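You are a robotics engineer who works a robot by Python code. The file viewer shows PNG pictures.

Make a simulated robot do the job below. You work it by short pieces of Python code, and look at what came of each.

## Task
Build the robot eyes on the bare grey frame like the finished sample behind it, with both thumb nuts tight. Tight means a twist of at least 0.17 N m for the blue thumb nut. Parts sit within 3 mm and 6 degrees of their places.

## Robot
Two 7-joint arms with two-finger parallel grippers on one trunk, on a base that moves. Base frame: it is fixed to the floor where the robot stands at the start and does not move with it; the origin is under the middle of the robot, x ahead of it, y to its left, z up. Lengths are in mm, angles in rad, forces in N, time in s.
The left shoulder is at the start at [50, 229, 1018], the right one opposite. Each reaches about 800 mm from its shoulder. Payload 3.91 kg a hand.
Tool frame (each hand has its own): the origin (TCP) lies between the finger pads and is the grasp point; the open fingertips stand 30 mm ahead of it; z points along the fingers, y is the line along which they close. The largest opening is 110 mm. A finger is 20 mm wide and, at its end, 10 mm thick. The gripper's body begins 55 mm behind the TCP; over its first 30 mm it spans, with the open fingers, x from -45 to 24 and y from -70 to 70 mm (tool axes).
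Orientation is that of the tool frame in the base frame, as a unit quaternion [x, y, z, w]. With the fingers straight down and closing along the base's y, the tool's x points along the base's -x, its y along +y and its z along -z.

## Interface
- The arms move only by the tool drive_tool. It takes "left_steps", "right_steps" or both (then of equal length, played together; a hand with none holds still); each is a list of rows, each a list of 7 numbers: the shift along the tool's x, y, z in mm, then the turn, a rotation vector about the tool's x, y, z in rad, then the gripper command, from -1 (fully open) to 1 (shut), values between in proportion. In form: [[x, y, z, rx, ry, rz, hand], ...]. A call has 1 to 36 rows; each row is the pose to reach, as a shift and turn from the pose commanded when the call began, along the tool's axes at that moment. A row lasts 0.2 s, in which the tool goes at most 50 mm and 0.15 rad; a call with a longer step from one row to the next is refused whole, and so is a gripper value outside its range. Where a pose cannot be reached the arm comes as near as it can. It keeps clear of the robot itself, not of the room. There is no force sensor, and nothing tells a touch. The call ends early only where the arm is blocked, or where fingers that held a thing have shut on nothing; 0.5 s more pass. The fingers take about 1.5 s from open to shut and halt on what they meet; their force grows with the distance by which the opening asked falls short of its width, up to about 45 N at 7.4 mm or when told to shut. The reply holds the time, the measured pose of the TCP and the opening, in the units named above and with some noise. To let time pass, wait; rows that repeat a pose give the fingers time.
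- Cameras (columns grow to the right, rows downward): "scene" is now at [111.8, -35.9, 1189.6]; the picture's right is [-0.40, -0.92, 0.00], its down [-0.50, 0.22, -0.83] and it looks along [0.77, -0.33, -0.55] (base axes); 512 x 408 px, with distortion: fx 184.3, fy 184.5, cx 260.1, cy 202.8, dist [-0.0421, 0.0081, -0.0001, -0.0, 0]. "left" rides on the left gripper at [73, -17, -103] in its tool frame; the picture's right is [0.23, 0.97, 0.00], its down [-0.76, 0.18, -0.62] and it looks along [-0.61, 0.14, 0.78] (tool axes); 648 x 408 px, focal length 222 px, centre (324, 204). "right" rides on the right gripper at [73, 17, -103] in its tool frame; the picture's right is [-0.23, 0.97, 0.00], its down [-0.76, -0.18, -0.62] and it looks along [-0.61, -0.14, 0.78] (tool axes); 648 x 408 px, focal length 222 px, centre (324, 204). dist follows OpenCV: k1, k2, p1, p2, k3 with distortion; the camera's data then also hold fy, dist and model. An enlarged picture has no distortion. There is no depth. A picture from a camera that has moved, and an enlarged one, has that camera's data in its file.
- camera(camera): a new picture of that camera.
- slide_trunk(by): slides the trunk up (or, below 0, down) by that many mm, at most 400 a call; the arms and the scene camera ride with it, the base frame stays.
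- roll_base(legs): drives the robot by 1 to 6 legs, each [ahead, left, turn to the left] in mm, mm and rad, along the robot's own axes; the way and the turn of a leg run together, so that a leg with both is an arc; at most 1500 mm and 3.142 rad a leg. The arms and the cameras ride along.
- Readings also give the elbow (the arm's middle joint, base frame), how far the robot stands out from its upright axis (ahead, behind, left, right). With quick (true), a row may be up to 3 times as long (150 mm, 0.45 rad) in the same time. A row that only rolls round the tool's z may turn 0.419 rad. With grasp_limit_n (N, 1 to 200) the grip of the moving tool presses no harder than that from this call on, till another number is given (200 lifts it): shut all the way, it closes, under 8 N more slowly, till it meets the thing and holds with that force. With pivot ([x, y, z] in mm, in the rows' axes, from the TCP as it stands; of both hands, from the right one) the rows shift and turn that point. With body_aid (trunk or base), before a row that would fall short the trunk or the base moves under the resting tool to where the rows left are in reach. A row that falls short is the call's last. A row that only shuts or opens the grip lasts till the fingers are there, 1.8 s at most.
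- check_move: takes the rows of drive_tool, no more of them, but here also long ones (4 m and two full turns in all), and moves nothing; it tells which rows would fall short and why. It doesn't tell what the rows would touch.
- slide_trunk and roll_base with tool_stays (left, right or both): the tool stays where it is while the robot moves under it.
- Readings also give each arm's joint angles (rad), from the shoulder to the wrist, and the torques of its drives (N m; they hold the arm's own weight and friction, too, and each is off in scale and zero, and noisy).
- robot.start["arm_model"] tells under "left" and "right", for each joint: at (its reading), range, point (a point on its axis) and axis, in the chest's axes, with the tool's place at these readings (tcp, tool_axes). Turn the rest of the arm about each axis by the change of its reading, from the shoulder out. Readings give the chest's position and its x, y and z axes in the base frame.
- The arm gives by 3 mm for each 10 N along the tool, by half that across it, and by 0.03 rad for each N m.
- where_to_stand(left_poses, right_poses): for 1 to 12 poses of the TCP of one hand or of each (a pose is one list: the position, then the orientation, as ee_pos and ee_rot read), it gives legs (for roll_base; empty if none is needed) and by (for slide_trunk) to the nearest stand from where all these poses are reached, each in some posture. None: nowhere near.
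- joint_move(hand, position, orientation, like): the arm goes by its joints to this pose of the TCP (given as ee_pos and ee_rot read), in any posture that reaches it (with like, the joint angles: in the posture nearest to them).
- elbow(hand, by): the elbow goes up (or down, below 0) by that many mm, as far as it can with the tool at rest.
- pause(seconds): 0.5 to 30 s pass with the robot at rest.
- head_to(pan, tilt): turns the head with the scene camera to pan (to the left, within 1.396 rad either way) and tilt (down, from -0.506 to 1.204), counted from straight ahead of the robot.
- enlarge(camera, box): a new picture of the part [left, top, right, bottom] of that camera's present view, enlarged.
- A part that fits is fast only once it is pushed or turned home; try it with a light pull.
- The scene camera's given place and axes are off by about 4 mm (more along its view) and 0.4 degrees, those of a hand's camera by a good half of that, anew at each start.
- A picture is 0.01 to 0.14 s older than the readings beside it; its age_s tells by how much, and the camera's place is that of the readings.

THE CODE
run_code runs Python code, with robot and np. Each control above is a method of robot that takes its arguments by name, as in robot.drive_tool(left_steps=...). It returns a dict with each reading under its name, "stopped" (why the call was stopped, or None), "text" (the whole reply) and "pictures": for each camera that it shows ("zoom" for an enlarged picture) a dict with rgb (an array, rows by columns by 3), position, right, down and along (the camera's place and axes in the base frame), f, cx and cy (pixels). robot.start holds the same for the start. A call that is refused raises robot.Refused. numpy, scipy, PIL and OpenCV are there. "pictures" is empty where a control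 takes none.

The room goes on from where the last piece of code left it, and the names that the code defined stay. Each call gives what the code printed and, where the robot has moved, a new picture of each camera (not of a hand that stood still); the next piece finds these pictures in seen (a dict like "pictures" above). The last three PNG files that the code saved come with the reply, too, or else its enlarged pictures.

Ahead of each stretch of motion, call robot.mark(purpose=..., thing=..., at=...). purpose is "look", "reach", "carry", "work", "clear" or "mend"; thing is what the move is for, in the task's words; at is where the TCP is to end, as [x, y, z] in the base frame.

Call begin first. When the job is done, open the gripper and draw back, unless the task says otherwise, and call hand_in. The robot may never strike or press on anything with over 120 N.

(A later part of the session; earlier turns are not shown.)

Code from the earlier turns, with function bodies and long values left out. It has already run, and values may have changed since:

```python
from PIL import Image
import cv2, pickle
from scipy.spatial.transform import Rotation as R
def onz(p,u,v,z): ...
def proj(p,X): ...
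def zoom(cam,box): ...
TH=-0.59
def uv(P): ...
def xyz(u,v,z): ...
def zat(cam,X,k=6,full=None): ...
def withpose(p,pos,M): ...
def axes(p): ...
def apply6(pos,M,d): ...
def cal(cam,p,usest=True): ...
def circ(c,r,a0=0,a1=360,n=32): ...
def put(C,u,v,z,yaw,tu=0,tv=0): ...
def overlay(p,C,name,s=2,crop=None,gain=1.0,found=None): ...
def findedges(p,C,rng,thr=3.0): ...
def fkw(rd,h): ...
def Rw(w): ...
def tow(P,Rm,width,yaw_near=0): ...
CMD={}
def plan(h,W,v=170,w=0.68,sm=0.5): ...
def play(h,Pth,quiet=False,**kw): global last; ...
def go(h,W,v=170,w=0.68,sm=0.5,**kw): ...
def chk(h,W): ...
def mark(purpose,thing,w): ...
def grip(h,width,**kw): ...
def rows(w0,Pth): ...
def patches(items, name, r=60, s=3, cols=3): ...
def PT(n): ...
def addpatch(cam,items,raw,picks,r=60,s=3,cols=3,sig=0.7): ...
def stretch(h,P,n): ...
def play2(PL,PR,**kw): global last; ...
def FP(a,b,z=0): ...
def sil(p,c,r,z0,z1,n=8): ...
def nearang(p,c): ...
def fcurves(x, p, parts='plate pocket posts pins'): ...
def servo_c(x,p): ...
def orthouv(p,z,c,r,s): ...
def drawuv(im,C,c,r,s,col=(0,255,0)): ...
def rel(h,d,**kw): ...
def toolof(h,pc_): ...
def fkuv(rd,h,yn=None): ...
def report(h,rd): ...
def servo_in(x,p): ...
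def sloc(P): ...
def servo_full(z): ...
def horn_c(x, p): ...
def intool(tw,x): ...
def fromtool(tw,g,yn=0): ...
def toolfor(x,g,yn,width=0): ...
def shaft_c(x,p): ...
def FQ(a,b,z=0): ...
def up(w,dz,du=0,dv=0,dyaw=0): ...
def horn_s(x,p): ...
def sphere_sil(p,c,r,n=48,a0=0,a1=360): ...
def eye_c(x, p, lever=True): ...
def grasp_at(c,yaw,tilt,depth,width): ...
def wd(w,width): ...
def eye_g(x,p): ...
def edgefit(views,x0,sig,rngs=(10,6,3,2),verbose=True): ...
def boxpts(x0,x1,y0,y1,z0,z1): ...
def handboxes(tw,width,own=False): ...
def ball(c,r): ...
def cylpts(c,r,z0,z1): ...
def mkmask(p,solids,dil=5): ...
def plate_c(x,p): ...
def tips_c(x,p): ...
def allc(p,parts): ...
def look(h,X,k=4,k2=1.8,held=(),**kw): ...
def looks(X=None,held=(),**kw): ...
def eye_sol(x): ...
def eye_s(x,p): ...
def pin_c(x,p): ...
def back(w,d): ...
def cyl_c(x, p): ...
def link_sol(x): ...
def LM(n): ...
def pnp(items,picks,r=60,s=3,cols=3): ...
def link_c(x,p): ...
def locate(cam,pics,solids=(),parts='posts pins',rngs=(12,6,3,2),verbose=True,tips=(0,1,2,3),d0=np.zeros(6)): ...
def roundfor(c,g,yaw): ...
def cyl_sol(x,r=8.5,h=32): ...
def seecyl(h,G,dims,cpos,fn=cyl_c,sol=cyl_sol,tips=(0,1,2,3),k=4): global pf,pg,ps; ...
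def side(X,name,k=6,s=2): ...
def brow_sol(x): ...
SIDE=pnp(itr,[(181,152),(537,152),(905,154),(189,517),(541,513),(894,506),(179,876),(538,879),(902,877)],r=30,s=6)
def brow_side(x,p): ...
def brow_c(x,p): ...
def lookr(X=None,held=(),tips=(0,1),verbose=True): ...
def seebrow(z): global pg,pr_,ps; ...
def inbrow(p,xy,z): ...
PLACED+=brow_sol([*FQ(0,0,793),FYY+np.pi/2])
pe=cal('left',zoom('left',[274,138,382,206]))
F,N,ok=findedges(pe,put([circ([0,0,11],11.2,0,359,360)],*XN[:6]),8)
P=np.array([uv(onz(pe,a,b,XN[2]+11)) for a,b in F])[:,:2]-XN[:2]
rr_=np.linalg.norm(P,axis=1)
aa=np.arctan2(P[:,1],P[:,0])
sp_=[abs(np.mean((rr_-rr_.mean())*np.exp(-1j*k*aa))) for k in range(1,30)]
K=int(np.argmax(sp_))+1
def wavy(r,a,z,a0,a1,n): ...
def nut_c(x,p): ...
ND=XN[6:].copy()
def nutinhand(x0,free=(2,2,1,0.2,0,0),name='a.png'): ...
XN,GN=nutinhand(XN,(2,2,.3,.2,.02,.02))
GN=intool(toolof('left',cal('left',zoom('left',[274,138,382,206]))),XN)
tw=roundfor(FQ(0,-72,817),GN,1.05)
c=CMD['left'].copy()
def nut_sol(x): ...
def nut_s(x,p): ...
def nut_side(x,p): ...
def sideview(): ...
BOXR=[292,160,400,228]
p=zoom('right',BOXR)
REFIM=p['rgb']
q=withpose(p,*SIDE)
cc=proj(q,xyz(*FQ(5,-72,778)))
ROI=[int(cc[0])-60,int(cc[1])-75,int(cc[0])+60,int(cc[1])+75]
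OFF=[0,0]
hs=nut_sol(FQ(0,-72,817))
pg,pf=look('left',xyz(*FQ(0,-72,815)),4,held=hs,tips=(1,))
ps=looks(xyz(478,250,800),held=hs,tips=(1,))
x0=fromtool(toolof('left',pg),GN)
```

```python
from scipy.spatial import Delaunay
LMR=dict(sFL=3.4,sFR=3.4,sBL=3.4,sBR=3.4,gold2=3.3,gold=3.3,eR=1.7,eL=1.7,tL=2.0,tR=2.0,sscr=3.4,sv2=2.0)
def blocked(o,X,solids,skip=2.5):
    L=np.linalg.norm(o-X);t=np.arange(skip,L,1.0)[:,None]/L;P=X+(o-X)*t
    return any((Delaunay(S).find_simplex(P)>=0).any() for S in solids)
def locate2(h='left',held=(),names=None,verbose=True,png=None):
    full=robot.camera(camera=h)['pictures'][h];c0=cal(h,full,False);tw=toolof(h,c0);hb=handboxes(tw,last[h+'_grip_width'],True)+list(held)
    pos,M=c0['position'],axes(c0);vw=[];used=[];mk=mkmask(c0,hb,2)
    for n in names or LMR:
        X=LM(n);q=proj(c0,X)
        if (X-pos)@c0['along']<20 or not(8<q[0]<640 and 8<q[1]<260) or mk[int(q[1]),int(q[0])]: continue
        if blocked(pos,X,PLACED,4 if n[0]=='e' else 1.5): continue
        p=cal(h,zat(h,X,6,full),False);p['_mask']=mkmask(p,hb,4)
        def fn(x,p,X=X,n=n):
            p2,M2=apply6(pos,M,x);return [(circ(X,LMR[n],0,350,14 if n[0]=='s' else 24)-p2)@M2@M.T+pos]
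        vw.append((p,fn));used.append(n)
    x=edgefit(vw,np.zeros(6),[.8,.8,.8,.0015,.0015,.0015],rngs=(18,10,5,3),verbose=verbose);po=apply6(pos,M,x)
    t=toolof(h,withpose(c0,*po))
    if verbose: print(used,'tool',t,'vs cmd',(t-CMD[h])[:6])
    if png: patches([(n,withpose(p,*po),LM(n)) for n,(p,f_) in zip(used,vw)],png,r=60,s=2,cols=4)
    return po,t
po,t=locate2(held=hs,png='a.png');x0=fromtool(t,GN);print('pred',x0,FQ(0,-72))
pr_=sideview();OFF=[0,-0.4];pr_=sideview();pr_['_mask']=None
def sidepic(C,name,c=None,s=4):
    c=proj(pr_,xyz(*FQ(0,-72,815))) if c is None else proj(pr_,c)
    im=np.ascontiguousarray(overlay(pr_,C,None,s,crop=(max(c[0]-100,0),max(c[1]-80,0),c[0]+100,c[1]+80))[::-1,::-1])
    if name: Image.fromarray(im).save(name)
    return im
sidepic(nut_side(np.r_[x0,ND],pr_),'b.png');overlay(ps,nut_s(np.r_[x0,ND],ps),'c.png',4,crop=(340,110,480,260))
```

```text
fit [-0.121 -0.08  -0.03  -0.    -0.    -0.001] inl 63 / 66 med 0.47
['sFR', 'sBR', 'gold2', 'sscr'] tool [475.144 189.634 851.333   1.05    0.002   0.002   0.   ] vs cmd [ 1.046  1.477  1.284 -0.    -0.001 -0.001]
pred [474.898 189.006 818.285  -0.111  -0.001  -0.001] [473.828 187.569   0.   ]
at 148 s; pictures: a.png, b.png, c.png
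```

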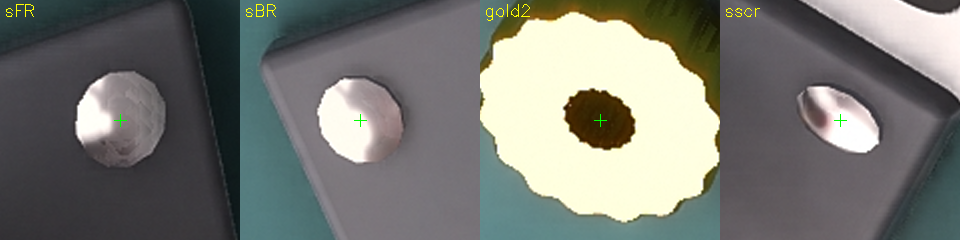

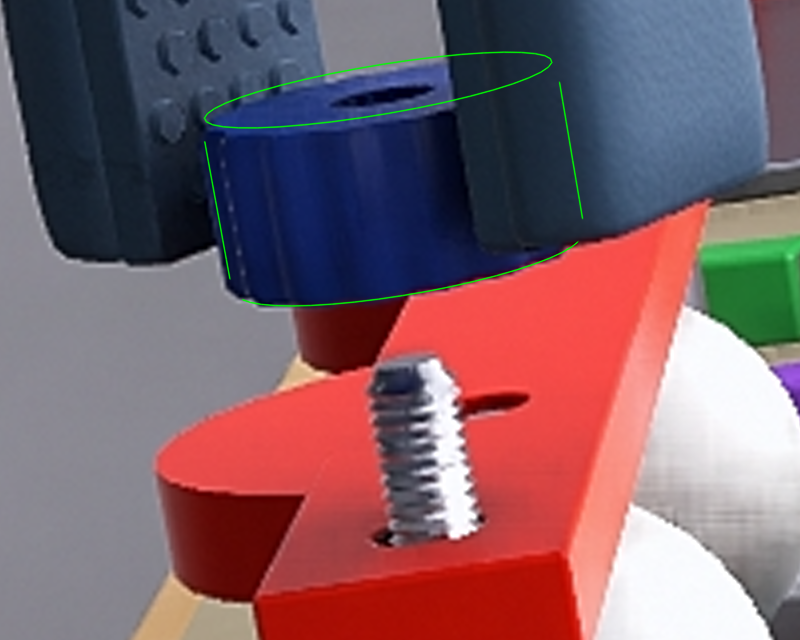

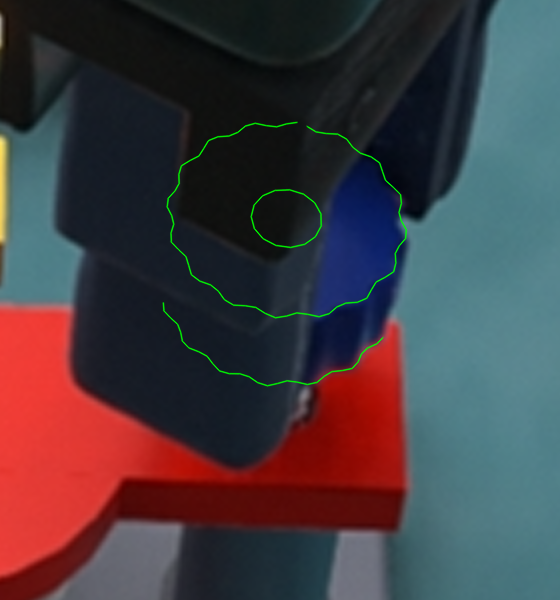

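```python
def seenut(b,z,ang=None,pics=True):
    global pr_,GN,xn,tn_
    hs=nut_sol(FQ(0,b,z));po,t=locate2(held=hs);tn_=t
    pe=withpose(zoom('left',[274,138,382,206]),*po);pe['_mask']=mkmask(pe,handboxes(t,last['left_grip_width'],True),2)
    x0=fromtool(t,GN);x0[4:6]=0
    x=edgefit([(pe,nut_c)],np.r_[x0,ND[:3],0],[1.5,1.5,0.3,0,0,0,0,0,0,0],rngs=(20,10,6),verbose=False)
    F,N,ok=findedges(pe,put([circ([0,0,ND[1]],ND[0],0,359,360)],*x[:6]),8);ok&=pe['_mask'][np.clip(F[:,1].astype(int),0,407),np.clip(F[:,0].astype(int),0,647)]==0
    P=np.array([uv(onz(pe,a,b_,x[2]+ND[1])) for a,b_ in F[ok]])[:,:2]-x[:2];rr_=np.linalg.norm(P,axis=1);aa=np.arctan2(P[:,1],P[:,0])
    x[3]=np.angle(np.mean((rr_-rr_.mean())*np.exp(1j*K*aa)))/K;x[9]=ND[3]
    pr_=sideview();hb=handboxes(t,last['left_grip_width'],True)[:4];d0=np.linalg.norm(xyz(*x[:3])-pr_['position'])
    near=[s for s in hb if np.linalg.norm((s.mean(0)-pr_['position'])[:2])<np.linalg.norm((xyz(*x[:3])-pr_['position'])[:2])+4]
    pr_['_mask']=mkmask(pr_,near+(nut_sol(FQ(0,-72,801)) if b>0 else []),1)
    sfn=lambda x,p:nut_side(np.r_[x[:7],11.0,x[8:]],p)
    x=edgefit([(pe,nut_c),(pr_,sfn),(pr_,sfn)],x,[1,1,1.5,.2,.02,.02,0,0,0,0],rngs=(6,4,2));G=intool(t,x)
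    print('nut off stud',x[:2]-FQ(0,b)[:2],'z',round(x[2],2),'tilt',x[4:6],'in tool',G[0],'phase in tool',round((x[3]-t[3])%(2*np.pi/K),3),'world',round(x[3]%(2*np.pi/K),3))
    if pics:
        a=overlay(pe,nut_c(x,pe),None,1.569)[:640,150:870];s_=sidepic(sfn(x,pr_),None,xyz(*FQ(0,b,812)));Image.fromarray(np.hstack([a,s_[:640]])).save('a.png')
    xn=x;return x,G
ND[1]=11.1
rd=rel('left',[-0.85,-1.15,-4.2],v=10,sm=0.2)
x,G=seenut(-72,814)
```

```text
left t 149.2 cmd [473.247 187.007 845.849   1.05    0.002   0.003   0.   ] 
  ee-cmd [-0.629  0.789  1.251 -0.002 -0.002  0.001] fk-cmd [-1.197  0.443  0.299 -0.    -0.001 -0.001] width 23.0
  q [1.545, 0.127, -1.489, 1.824, 1.567, -1.656, 2.69] tau [9.44, -1.28, 5.31, -1.41, -0.02, 0.05, -0.08] elbow [ 474.  485. 1012.] chest [227.4, 110.6, 1017.9] stopped None
fit [-0.732 -0.057  0.327  0.    -0.002 -0.001] inl 77 / 83 med 0.42
['sFR', 'sBR', 'gold2', 'eR', 'sscr'] tool [473.258 187.386 846.457   1.05    0.001   0.003   0.   ] vs cmd [ 0.01   0.379  0.609 -0.    -0.001 -0.   ]
fit [473.075 187.173 813.151  -0.111   0.005  -0.003  10.949  11.1     3.308   0.342] inl 213 / 283 med 0.34
nut off stud [-0.753 -0.396] z 813.15 tilt [ 0.005 -0.003] in tool [ 0.322 -0.049 33.306] phase in tool 0.017 world 0.281
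at 149 s; pictures: scene, left, a.png
```

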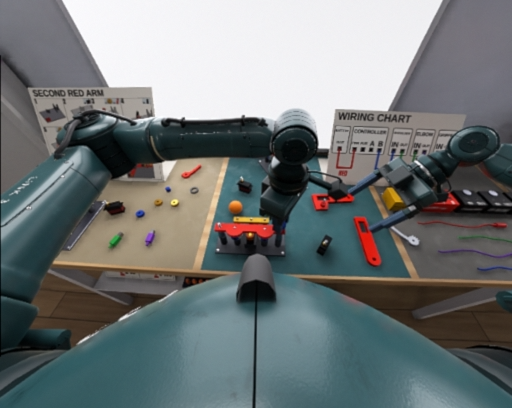

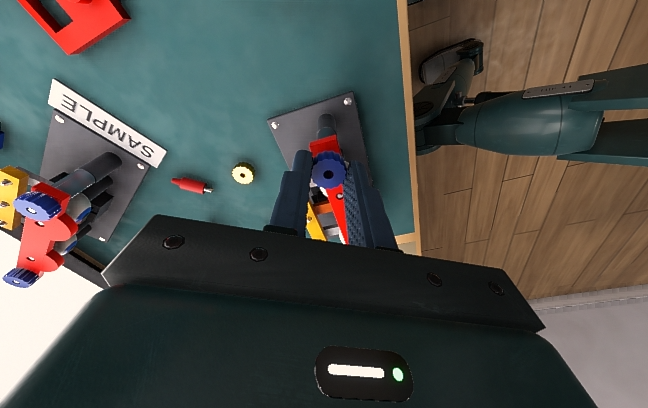

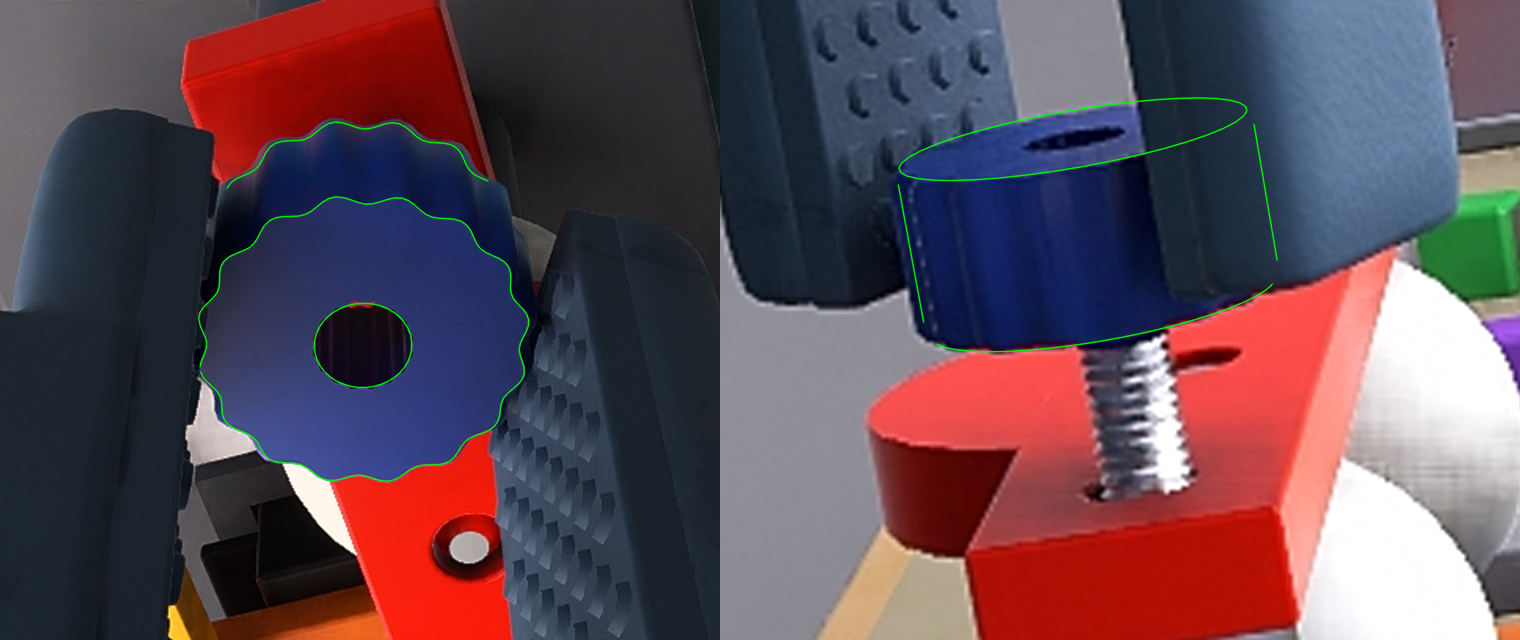

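```python
GN=G;c=CMD['left'].copy()
rd=go('left',[up(c,-0.5,0.3,0.15),up(c,-4.2,0.3,0.15)],v=7,sm=0.2)
x,G=seenut(-72,809.5)
```

```text
left t 150.2 cmd [473.547 187.157 841.649   1.05    0.002   0.003   0.   ] 
  ee-cmd [-0.566 -0.442  3.351 -0.002 -0.002 -0.001] fk-cmd [-1.486  0.507  2.46   0.     0.001 -0.001] width 23.0
  q [1.541, 0.127, -1.492, 1.824, 1.562, -1.655, 2.69] tau [7.84, -0.46, 3.75, -1.36, 0.01, 0.36, -0.19] elbow [ 473.  484. 1013.] chest [227.3, 110.7, 1017.9] stopped None
fit [-0.209 -0.591 -0.264  0.    -0.001 -0.001] inl 63 / 66 med 0.33
['sFR', 'sBR', 'gold2', 'sscr'] tool [473.158 187.384 844.748   1.05    0.001   0.001   0.   ] vs cmd [-0.389  0.227  3.1   -0.    -0.001 -0.002]
fit [473.032 187.055 811.567  -0.112   0.002  -0.006  10.949  11.1     3.308   0.342] inl 211 / 281 med 0.34
nut off stud [-0.795 -0.514] z 811.57 tilt [ 0.002 -0.006] in tool [ 0.389 -0.101 33.181] phase in tool 0.016 world 0.281
at 150 s; pictures: scene, a.png
```

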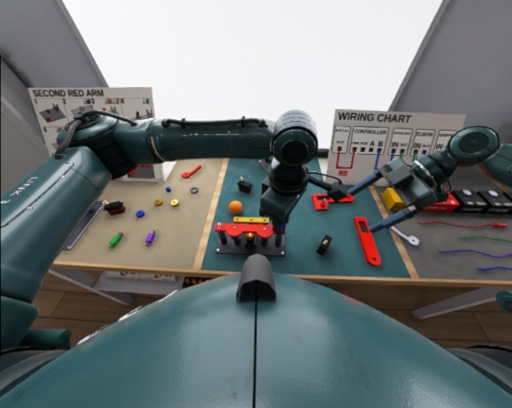

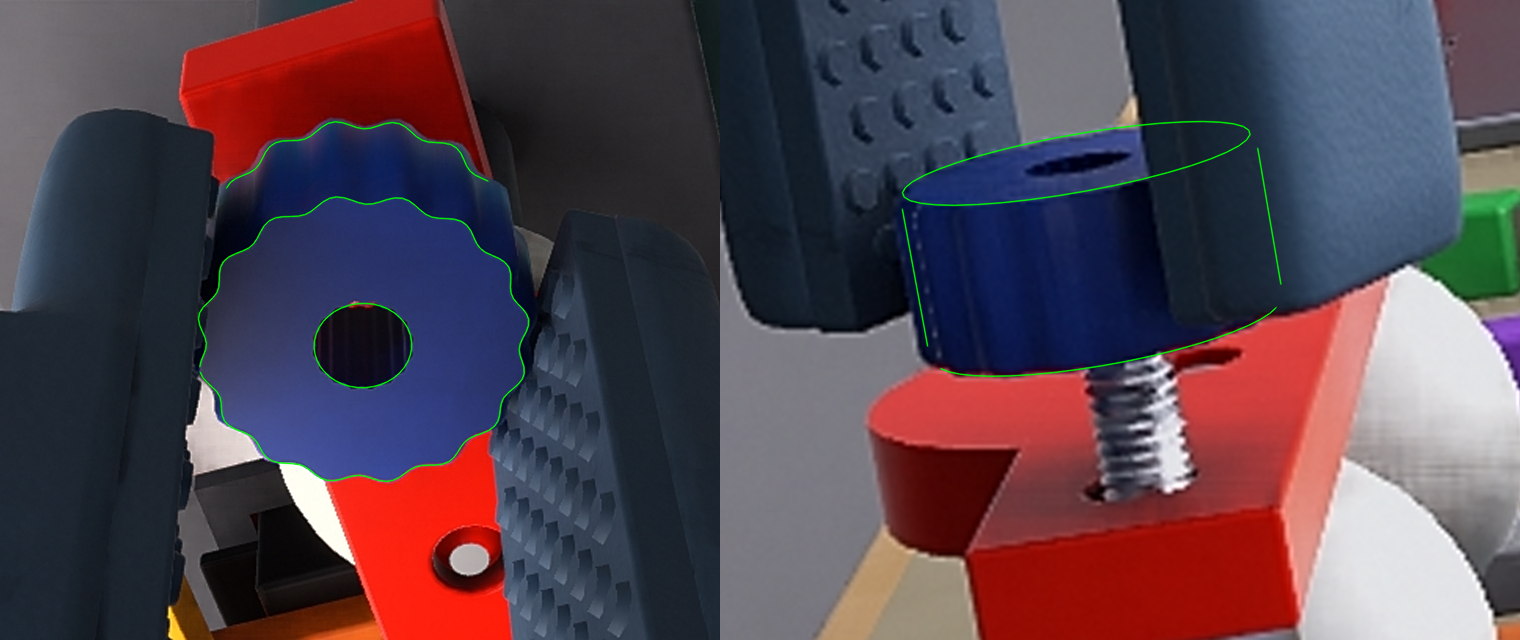

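```python
c=CMD['left'].copy()
rd=play('left',np.array([up(c,0.9,0.35,0.2),up(c,1.1,0.7,0.4),up(c,0.8,0.9,0.5)]))
x,G=seenut(-72,810.5)
```

```text
left t 151.2 cmd [474.447 187.657 842.449   1.05    0.002   0.003   0.   ] 
  ee-cmd [-0.582  0.613  2.151 -0.    -0.002  0.001] fk-cmd [-1.681  1.162  0.238  0.    -0.     0.002] width 23.0
  q [1.539, 0.131, -1.494, 1.824, 1.562, -1.653, 2.686] tau [9.5, -0.23, 5.37, -1.0, -0.02, -0.04, -0.14] elbow [ 475.  485. 1011.] chest [227.4, 110.6, 1017.8] stopped None
fit [-0.861 -0.307 -0.908 -0.    -0.001 -0.003] inl 64 / 66 med 0.44
['sFR', 'sBR', 'gold2', 'sscr'] tool [474.214 188.372 843.529   1.05    0.001   0.002   0.   ] vs cmd [-0.233  0.716  1.08  -0.    -0.001 -0.001]
fit [473.938 188.048 810.375  -0.108   0.004   0.004  10.949  11.1     3.308   0.342] inl 216 / 283 med 0.41
nut off stud [0.111 0.479] z 810.37 tilt [0.004 0.004] in tool [ 0.456  0.007 33.153] phase in tool 0.02 world 0.284
at 151 s; pictures: scene, a.png
```

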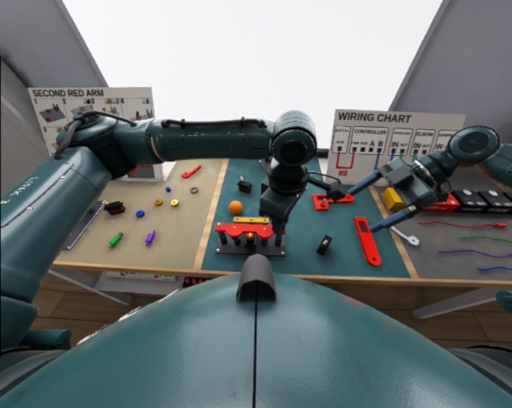

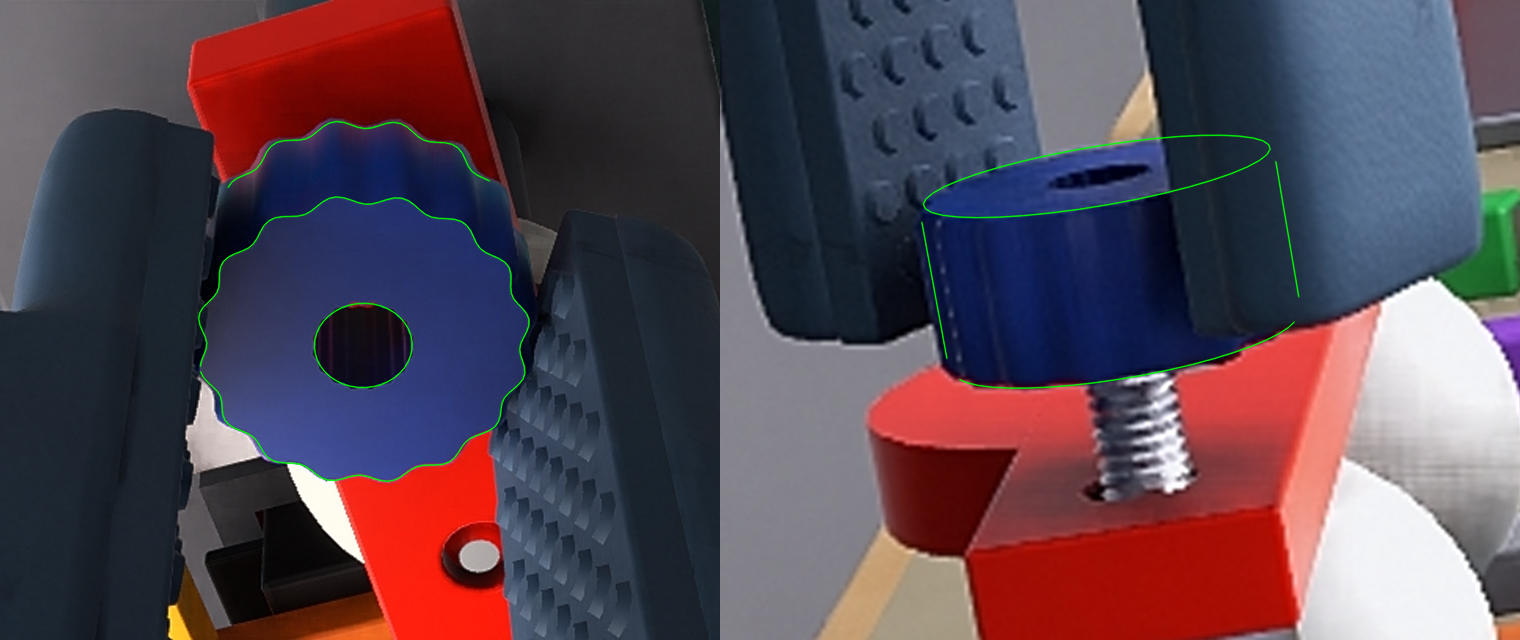

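```python
c=CMD['left'].copy()
rd=play('left',np.array([up(c,-0.8,-0.1,-0.35),up(c,-1.8,-0.15,-0.5),up(c,-2.8,-0.15,-0.5)]))
x,G=seenut(-72,808.5)
```

```text
left t 152.2 cmd [474.297 187.157 839.649   1.05    0.002   0.003   0.   ] 
  ee-cmd [-0.321  1.307  0.051 -0.002 -0.002  0.001] fk-cmd [-1.421  1.294 -0.491  0.001 -0.001  0.001] width 23.0
  q [1.532, 0.131, -1.499, 1.824, 1.553, -1.648, 2.686] tau [8.8, -0.7, 5.29, -1.21, 0.02, -0.01, -0.15] elbow [ 471.  485. 1009.] chest [227.3, 110.6, 1017.9] stopped None
fit [-1.283 -0.469 -1.    -0.    -0.001 -0.004] inl 63 / 66 med 0.43
['sFR', 'sBR', 'gold2', 'sscr'] tool [474.116 188.184 839.567   1.049   0.002   0.002   0.   ] vs cmd [-0.181  1.027 -0.081 -0.001 -0.    -0.001]
fit [473.8   187.66  806.571  -0.101   0.001   0.002  10.949  11.1     3.308   0.342] inl 220 / 281 med 0.41
nut off stud [-0.027  0.091] z 806.57 tilt [0.001 0.002] in tool [ 0.679 -0.065 32.995] phase in tool 0.028 world 0.292
at 152 s; pictures: scene, left, a.png
```

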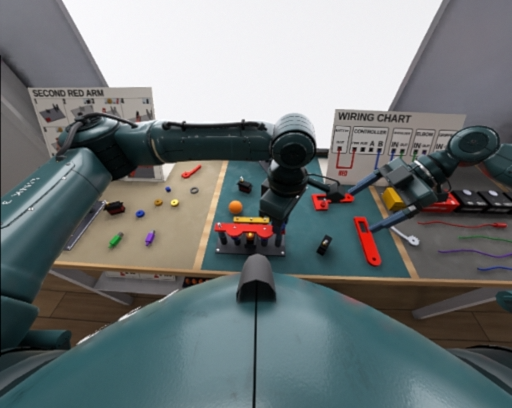

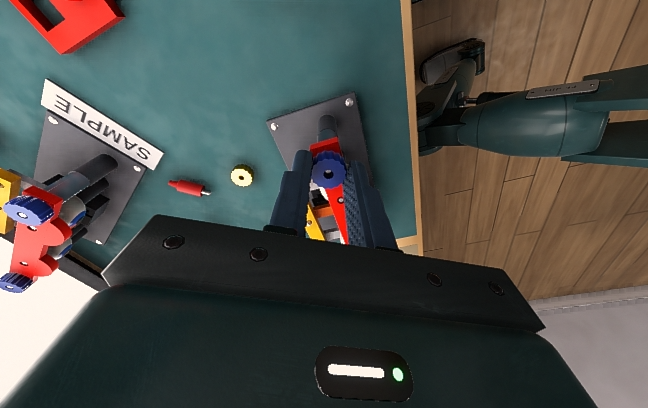

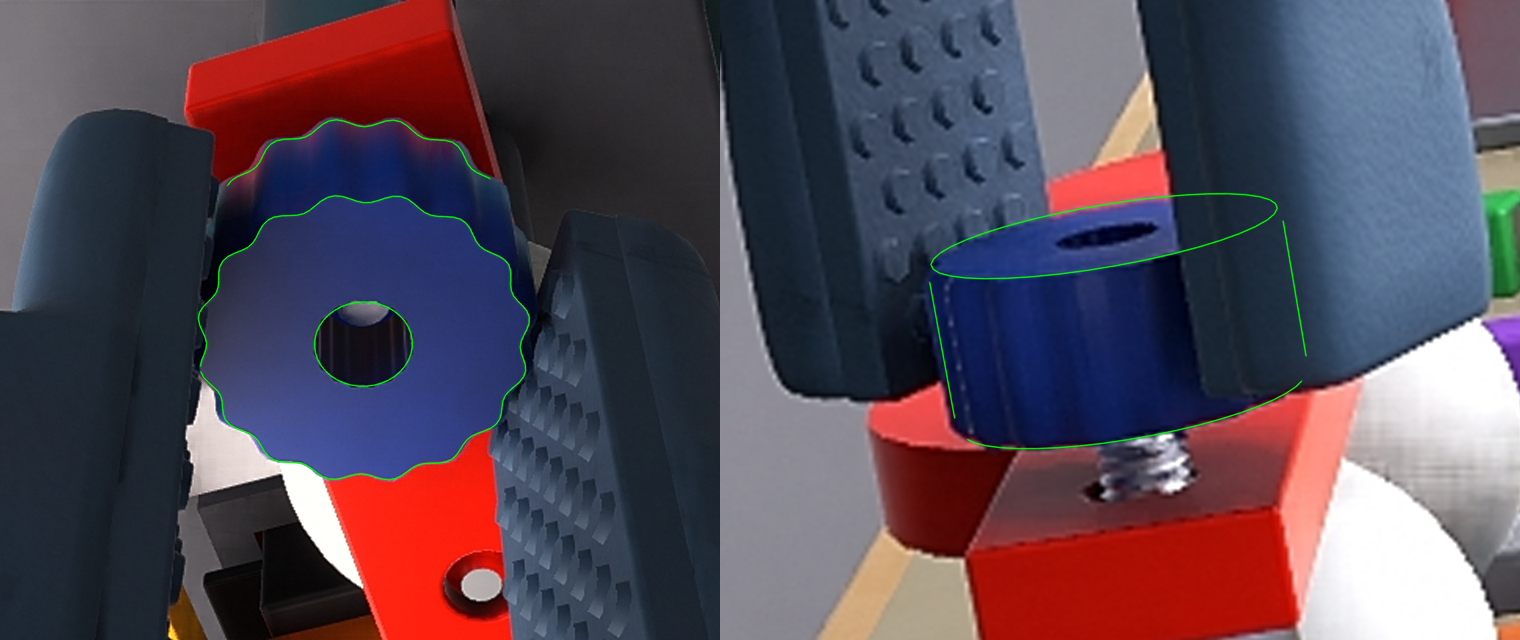

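```python
c=CMD['left'].copy()
rd=play('left',np.array([up(c,-1,-0.05,-0.1),up(c,-2.2,-0.1,-0.2),up(c,-3.4,-0.15,-0.3)]))
x,G=seenut(-72,804)
```

```text
left t 153.0 cmd [474.147 186.857 836.249   1.05    0.002   0.003   0.   ] 
  ee-cmd [-0.779  0.718  1.851 -0.002 -0.002  0.001] fk-cmd [-1.359  1.205  2.071  0.001 -0.002  0.001] width 23.0
  q [1.531, 0.129, -1.501, 1.822, 1.552, -1.646, 2.686] tau [8.68, -2.34, 5.27, -1.62, -0.13, 0.61, -0.04] elbow [ 472.  486. 1007.] chest [227.4, 110.9, 1017.9] stopped None
fit [-0.922 -1.103 -1.041  0.    -0.001 -0.002] inl 63 / 66 med 0.47
['sFR', 'sBR', 'gold2', 'sscr'] tool [474.085 188.009 838.47    1.049   0.002   0.002   0.   ] vs cmd [-0.062  1.152  2.221 -0.001 -0.001 -0.002]
fit [473.742 187.495 805.135  -0.1     0.004   0.001  10.949  11.1     3.308   0.342] inl 210 / 282 med 0.38
nut off stud [-0.085 -0.074] z 805.14 tilt [0.004 0.001] in tool [ 0.673 -0.014 33.333] phase in tool 0.029 world 0.293
at 153 s; pictures: scene, a.png
```

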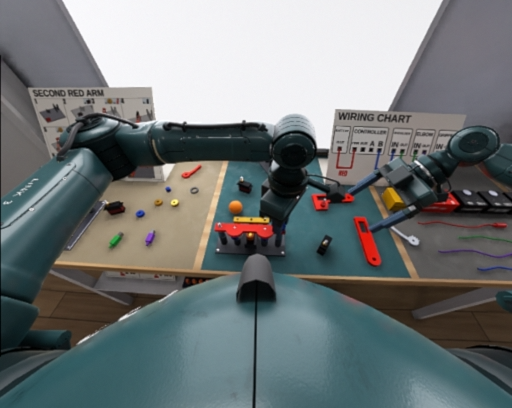

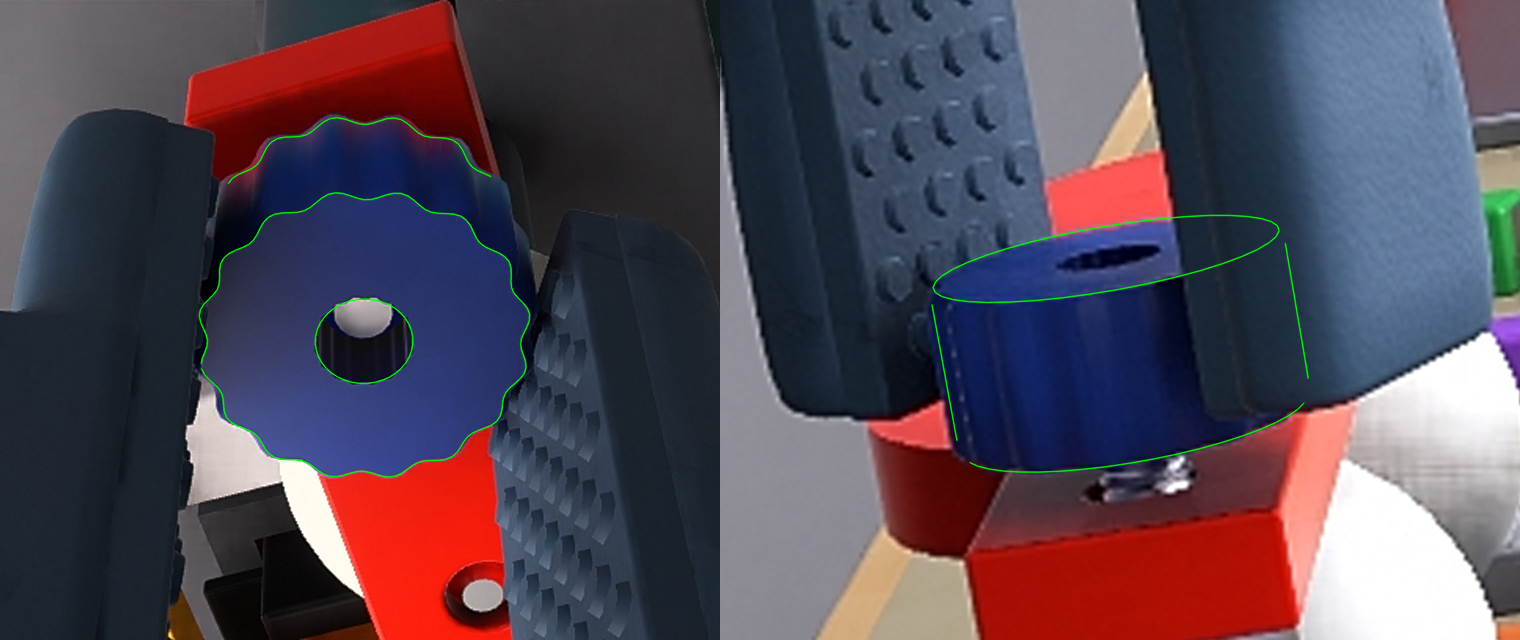

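```python
DA=2*np.pi/16
def turn(n,step=-DA,**kw):
    c=CMD['left'].copy();Rt=Rw(c);P=[]
    for i in range(1,n+1):
        w=tow(xyz(*c[:3]),Rt*R.from_rotvec([0,0,-step*i]),c[6],c[3]+step*i);P.append(w)
    return play('left',np.array(P),**kw)
mark('work','blue thumb nut',up(CMD['left'],-2))
rd=turn(14)
x,G=seenut(-72,804)
```

```text
left t 156.2 cmd [474.147 186.857 836.249  -4.448   0.004   0.001   0.   ] 
  ee-cmd [-1.305  0.246  1.151 -0.001  0.004  0.004] fk-cmd [-1.167  0.457  1.12  -0.001  0.003  0.004] width 23.0
  q [1.534, 0.127, -1.513, 1.82, 1.555, -1.637, -2.813] tau [8.21, -0.35, 4.95, -1.62, -0.32, 0.59, -0.24] elbow [ 472.  489. 1009.] chest [227.8, 110.1, 1019.8] stopped None
fit [-0.844  0.092 -0.256 -0.    -0.    -0.001] inl 54 / 65 med 0.44
['sFR', 'sBR', 'gold2', 'sv2'] tool [474.051 187.693 837.316  -4.45    0.007   0.003   0.   ] vs cmd [-0.096  0.836  1.067 -0.002  0.003  0.003]
fit [474.189 187.286 804.381  -0.077  -0.004  -0.006  10.949  11.1     3.308   0.342] inl 236 / 281 med 0.25
nut off stud [ 0.362 -0.283] z 804.38 tilt [-0.004 -0.006] in tool [ 0.654 -0.137 32.931] phase in tool 0.054 world 0.316
at 156 s; pictures: scene, left, a.png
```

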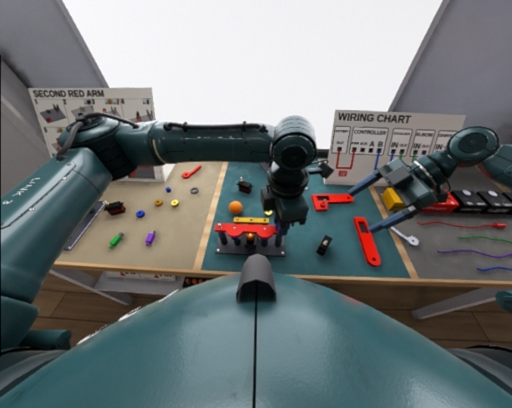

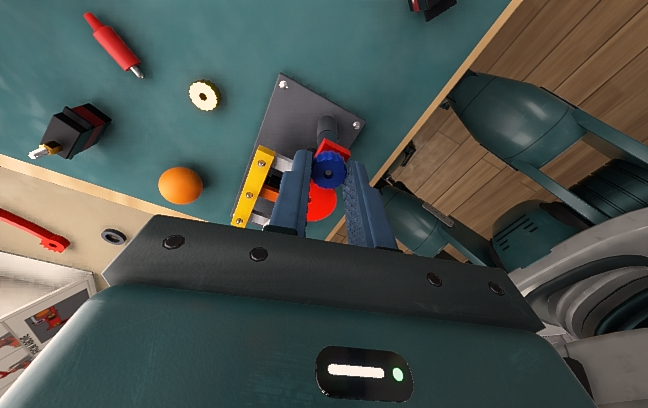

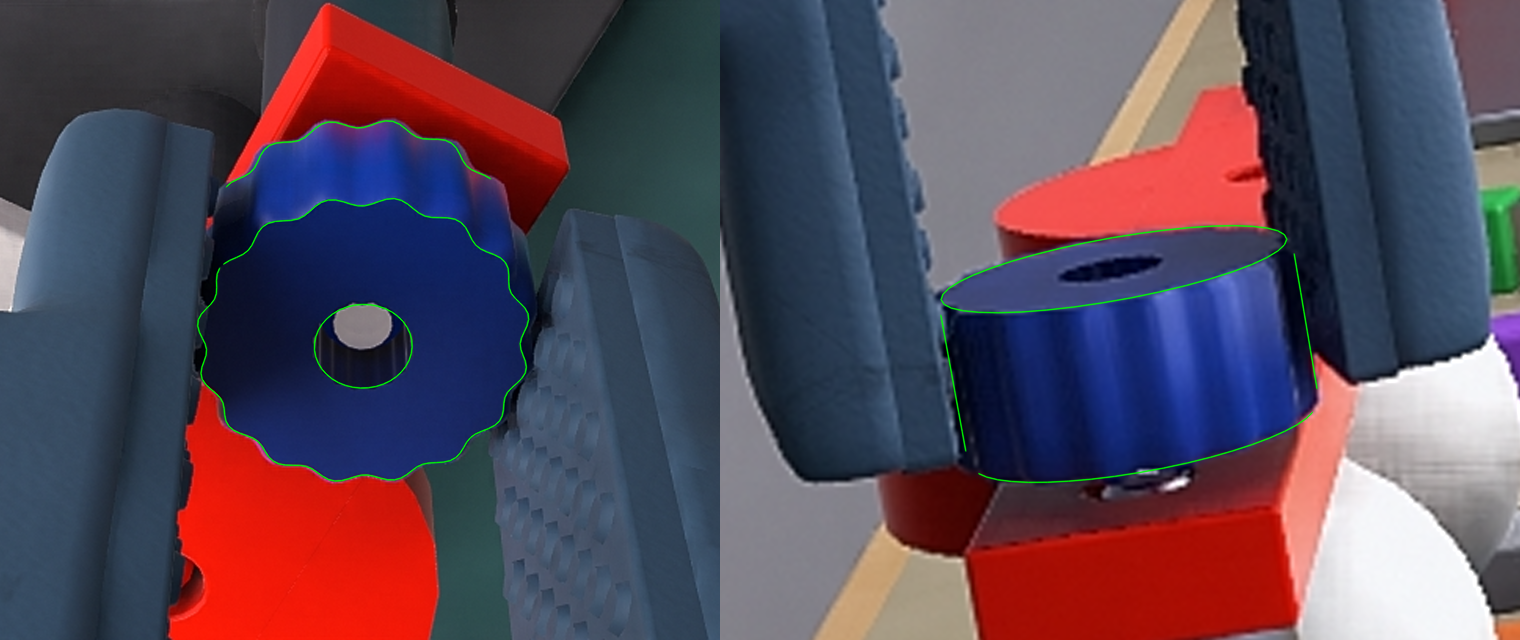

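```python
def rewind(n,d=(0,0,0),width=31):
    rd=grip('left',width,quiet=True);assert rd['left_grip_width']>27,rd['left_grip_width']
    c=CMD['left'].copy();Rt=Rw(c);d=np.array(d,float)
    mk=lambda d:np.array([tow(xyz(*(c[:3]+d*i/n)),Rt*R.from_rotvec([0,0,-DA*i]),c[6],c[3]+DA*i) for i in range(1,n+1)])
    try: return play('left',mk(d))
    except robot.Refused as e:
        print('refused',e);return play('left',mk(d),quick=True)
rd=rewind(14)
x,G=seenut(-72,804.3)
```

```text
left t 160.1 cmd [474.147 186.857 836.249   1.05    0.002   0.003  31.   ] 
  ee-cmd [-0.056 -0.362  1.951  0.002 -0.004 -0.001] fk-cmd [-0.361 -0.493  3.27   0.003 -0.005 -0.   ] width 31.5
  q [1.532, 0.129, -1.501, 1.82, 1.553, -1.642, 2.686] tau [8.87, -0.74, 5.02, -1.37, 0.0, 0.02, -0.23] elbow [ 473.  486. 1007.] chest [227.3, 109.8, 1018.9] stopped None
fit [-0.953  0.183 -1.194  0.001 -0.    -0.001] inl 85 / 90 med 0.43
['sFR', 'sBR', 'gold2', 'eR', 'sscr'] tool [474.518 186.945 838.749   1.052  -0.003   0.002   0.   ] vs cmd [ 0.371  0.088  2.5    0.002 -0.006 -0.002]
fit [473.831 187.531 804.356  -0.077   0.007   0.002  10.949  11.1     3.308   0.342] inl 261 / 344 med 0.41
nut off stud [ 0.003 -0.038] z 804.36 tilt [0.007 0.002] in tool [-0.275  0.828 34.394] phase in tool 0.049 world 0.316
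at 160 s; pictures: scene, left, a.png
```

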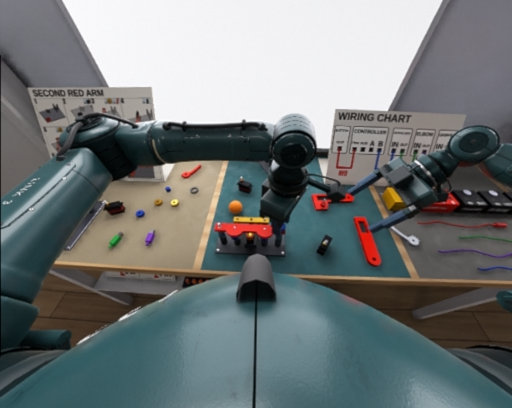

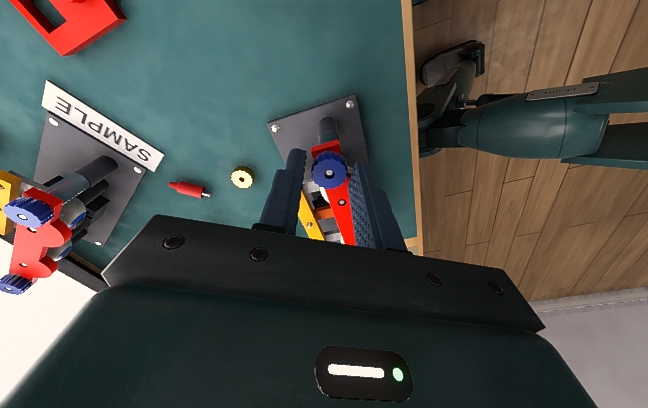

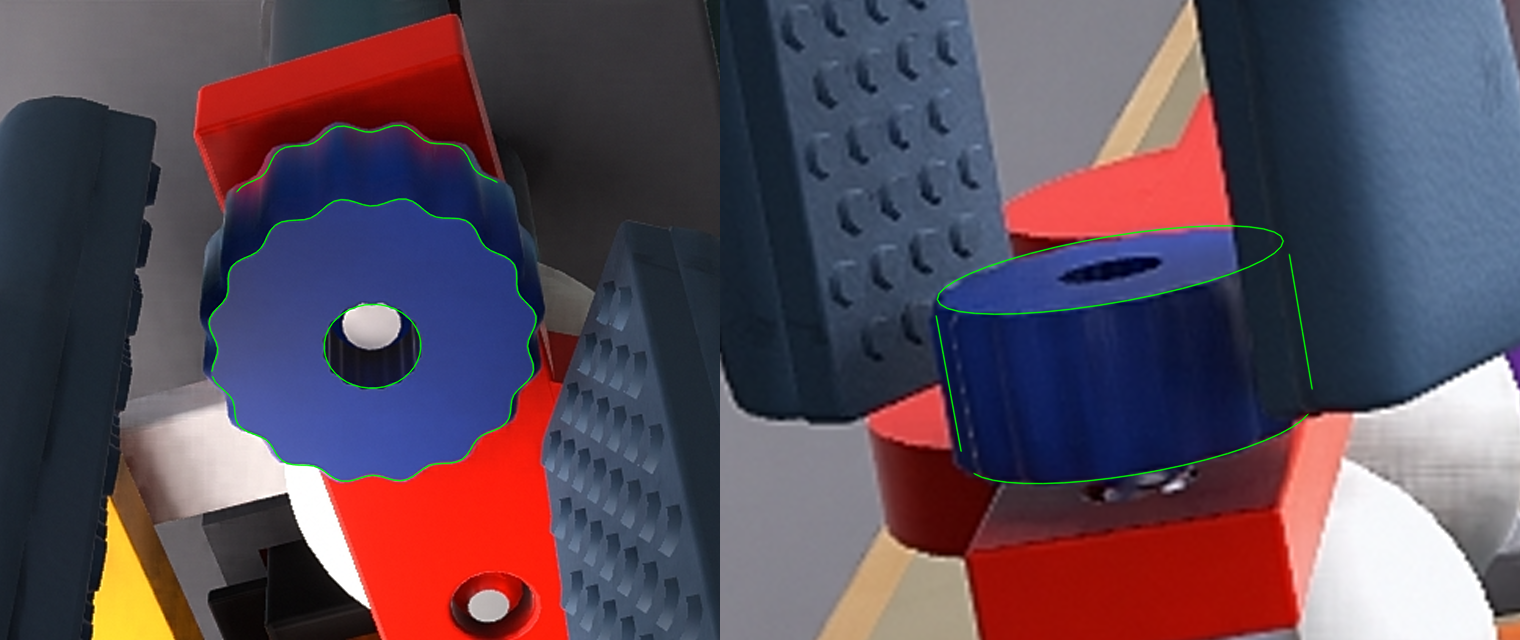

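```python
c=CMD['left'].copy();w=up(c,-2.0,-0.4,0.4)
rd=play('left',np.array([wd(w,29),wd(w,0)]),quiet=True)
rd=turn(14)
x,G=seenut(-72,803.4)
```

```text
left t 164.7 cmd [473.747 187.257 834.249  -4.448   0.004   0.001   0.   ] 
  ee-cmd [ 0.287 -0.318  0.151  0.002 -0.001 -0.003] fk-cmd [ 0.429 -0.974  0.71   0.002  0.    -0.005] width 23.2
  q [1.545, 0.129, -1.529, 1.826, 1.553, -1.62, -2.805] tau [8.45, -0.47, 5.65, -1.55, -0.09, -0.23, -0.13] elbow [ 470.  487. 1012.] chest [227.9, 108.5, 1019.3] stopped None
fit [-0.607 -0.831  0.764 -0.     0.    -0.   ] inl 55 / 65 med 0.38
['sFR', 'sBR', 'gold2', 'sv2'] tool [473.884 187.332 834.527  -4.447   0.002  -0.005   0.   ] vs cmd [ 0.137  0.075  0.278  0.    -0.002 -0.005]
fit [474.044 187.519 803.426  -0.069  -0.002  -0.005  10.949  11.1     3.308   0.342] inl 227 / 275 med 0.29
nut off stud [ 0.216 -0.05 ] z 803.43 tilt [-0.002 -0.005] in tool [-0.09  -0.061 31.102] phase in tool 0.059 world 0.324
at 165 s; pictures: scene, left, a.png
```

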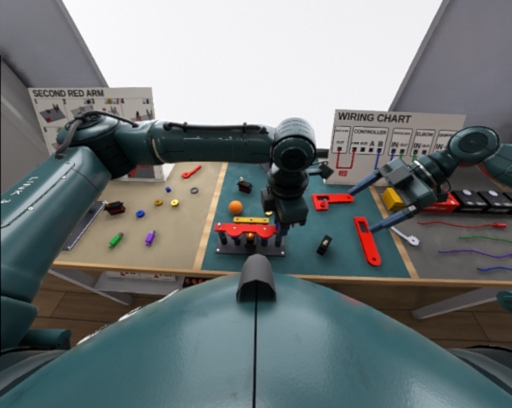

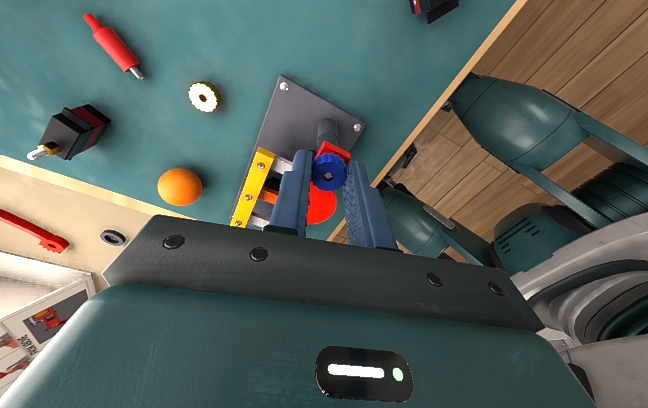

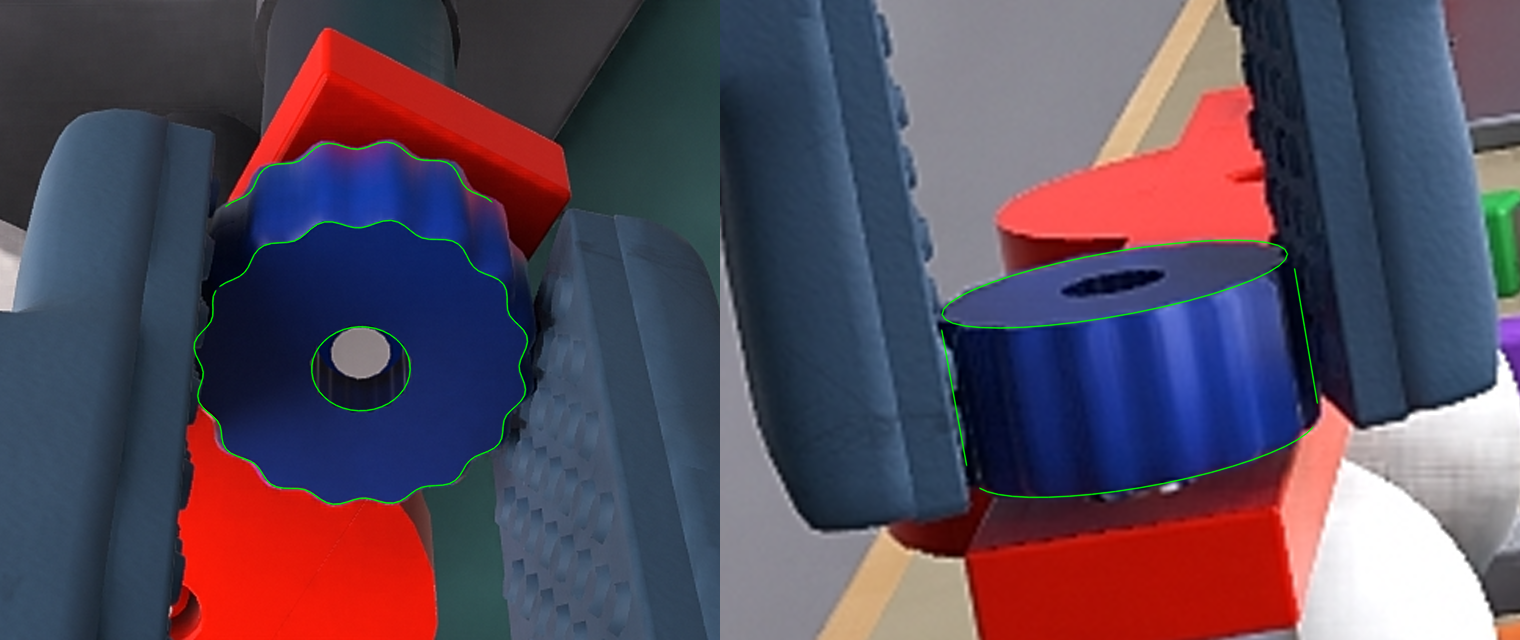

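```python
for k in range(2):
    rd=rewind(14)
    rd=grip('left',0,quiet=True)
    rd=turn(14)
    GN=(np.array([0,0,G[0][2]+0.9]),GN[1])
    x,G=seenut(-72,x[2]-0.9)
```

```text
left t 168.4 cmd [473.747 187.257 834.249   1.05    0.002   0.003  31.   ] 
  ee-cmd [-0.572 -0.292  0.551  0.004 -0.003  0.001] fk-cmd [ 0.226 -0.641  0.394  0.003 -0.003  0.003] width 31.3
  q [1.525, 0.131, -1.51, 1.824, 1.546, -1.637, 2.688] tau [8.85, -0.48, 5.36, -1.37, -0.05, 0.03, -0.22] elbow [ 475.  488. 1011.] chest [227.9, 108.5, 1018.9] stopped None
left t 172.7 cmd [473.747 187.257 834.249  -4.448   0.004   0.001   0.   ] 
  ee-cmd [ 0.01  -0.263 -1.649 -0.001  0.002  0.   ] fk-cmd [-0.248  1.247 -0.834 -0.002  0.002  0.002] width 23.3
  q [1.553, 0.131, -1.524, 1.822, 1.569, -1.623, -2.815] tau [10.69, 0.65, 6.32, -1.88, -0.46, 0.01, -0.22] elbow [ 475.  486. 1009.] chest [227.9, 110.4, 1013.8] stopped None
fit [-0.904 -0.657 -1.078  0.001 -0.    -0.002] inl 57 / 65 med 0.36
['sFR', 'sBR', 'gold2', 'sv2'] tool [474.072 187.804 833.81   -4.452   0.006   0.002   0.   ] vs cmd [ 0.325  0.547 -0.439 -0.004  0.002  0.002]
fit [474.234 187.355 802.576  -0.044  -0.001  -0.005  10.949  11.1     3.308   0.342] inl 231 / 280 med 0.3
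nut off stud [ 0.407 -0.214] z 802.58 tilt [-0.001 -0.005] in tool [ 0.668 -0.111 31.23 ] phase in tool 0.089 world 0.349
left t 176.5 cmd [473.747 187.257 834.249   1.05    0.002   0.003  31.   ] 
  ee-cmd [ 0.314  0.181  0.351  0.01  -0.002 -0.001] fk-cmd [-1.318 -0.187  1.432  0.008 -0.003 -0.001] width 31.2
  q [1.527, 0.129, -1.508, 1.824, 1.545, -1.637, 2.695] tau [9.09, -1.56, 5.25, -1.47, -0.06, 0.04, -0.12] elbow [ 474.  488. 1004.] chest [227.3, 110.6, 1018.7] stopped None
left t 181.0 cmd [473.747 187.257 834.249  -4.448   0.004   0.001   0.   ] 
  ee-cmd [-0.848 -0.959  0.451  0.002 -0.001 -0.   ] fk-cmd [-0.63  -0.076  1.307  0.003 -0.004 -0.001] width 22.7
  q [1.552, 0.131, -1.529, 1.826, 1.562, -1.614, -2.806] tau [10.6, -1.53, 6.34, -1.43, -0.04, -0.16, -0.24] elbow [ 471.  487. 1012.] chest [227.7, 110.1, 1017.9] stopped None
fit [-1.033  0.527 -0.285 -0.     0.    -0.003] inl 56 / 65 med 0.31
['sFR', 'sBR', 'gold2', 'sv2'] tool [474.05  187.279 834.444  -4.447   0.002  -0.001   0.   ] vs cmd [ 0.303  0.022  0.195  0.001 -0.002 -0.002]
fit [474.193 187.379 801.746  -0.015  -0.002  -0.007  10.949  11.1     3.308   0.342] inl 232 / 276 med 0.31
nut off stud [ 0.365 -0.189] z 801.75 tilt [-0.002 -0.007] in tool [-0.009 -0.123 32.698] phase in tool 0.112 world 0.378
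at 181 s; pictures: scene, a.png
```

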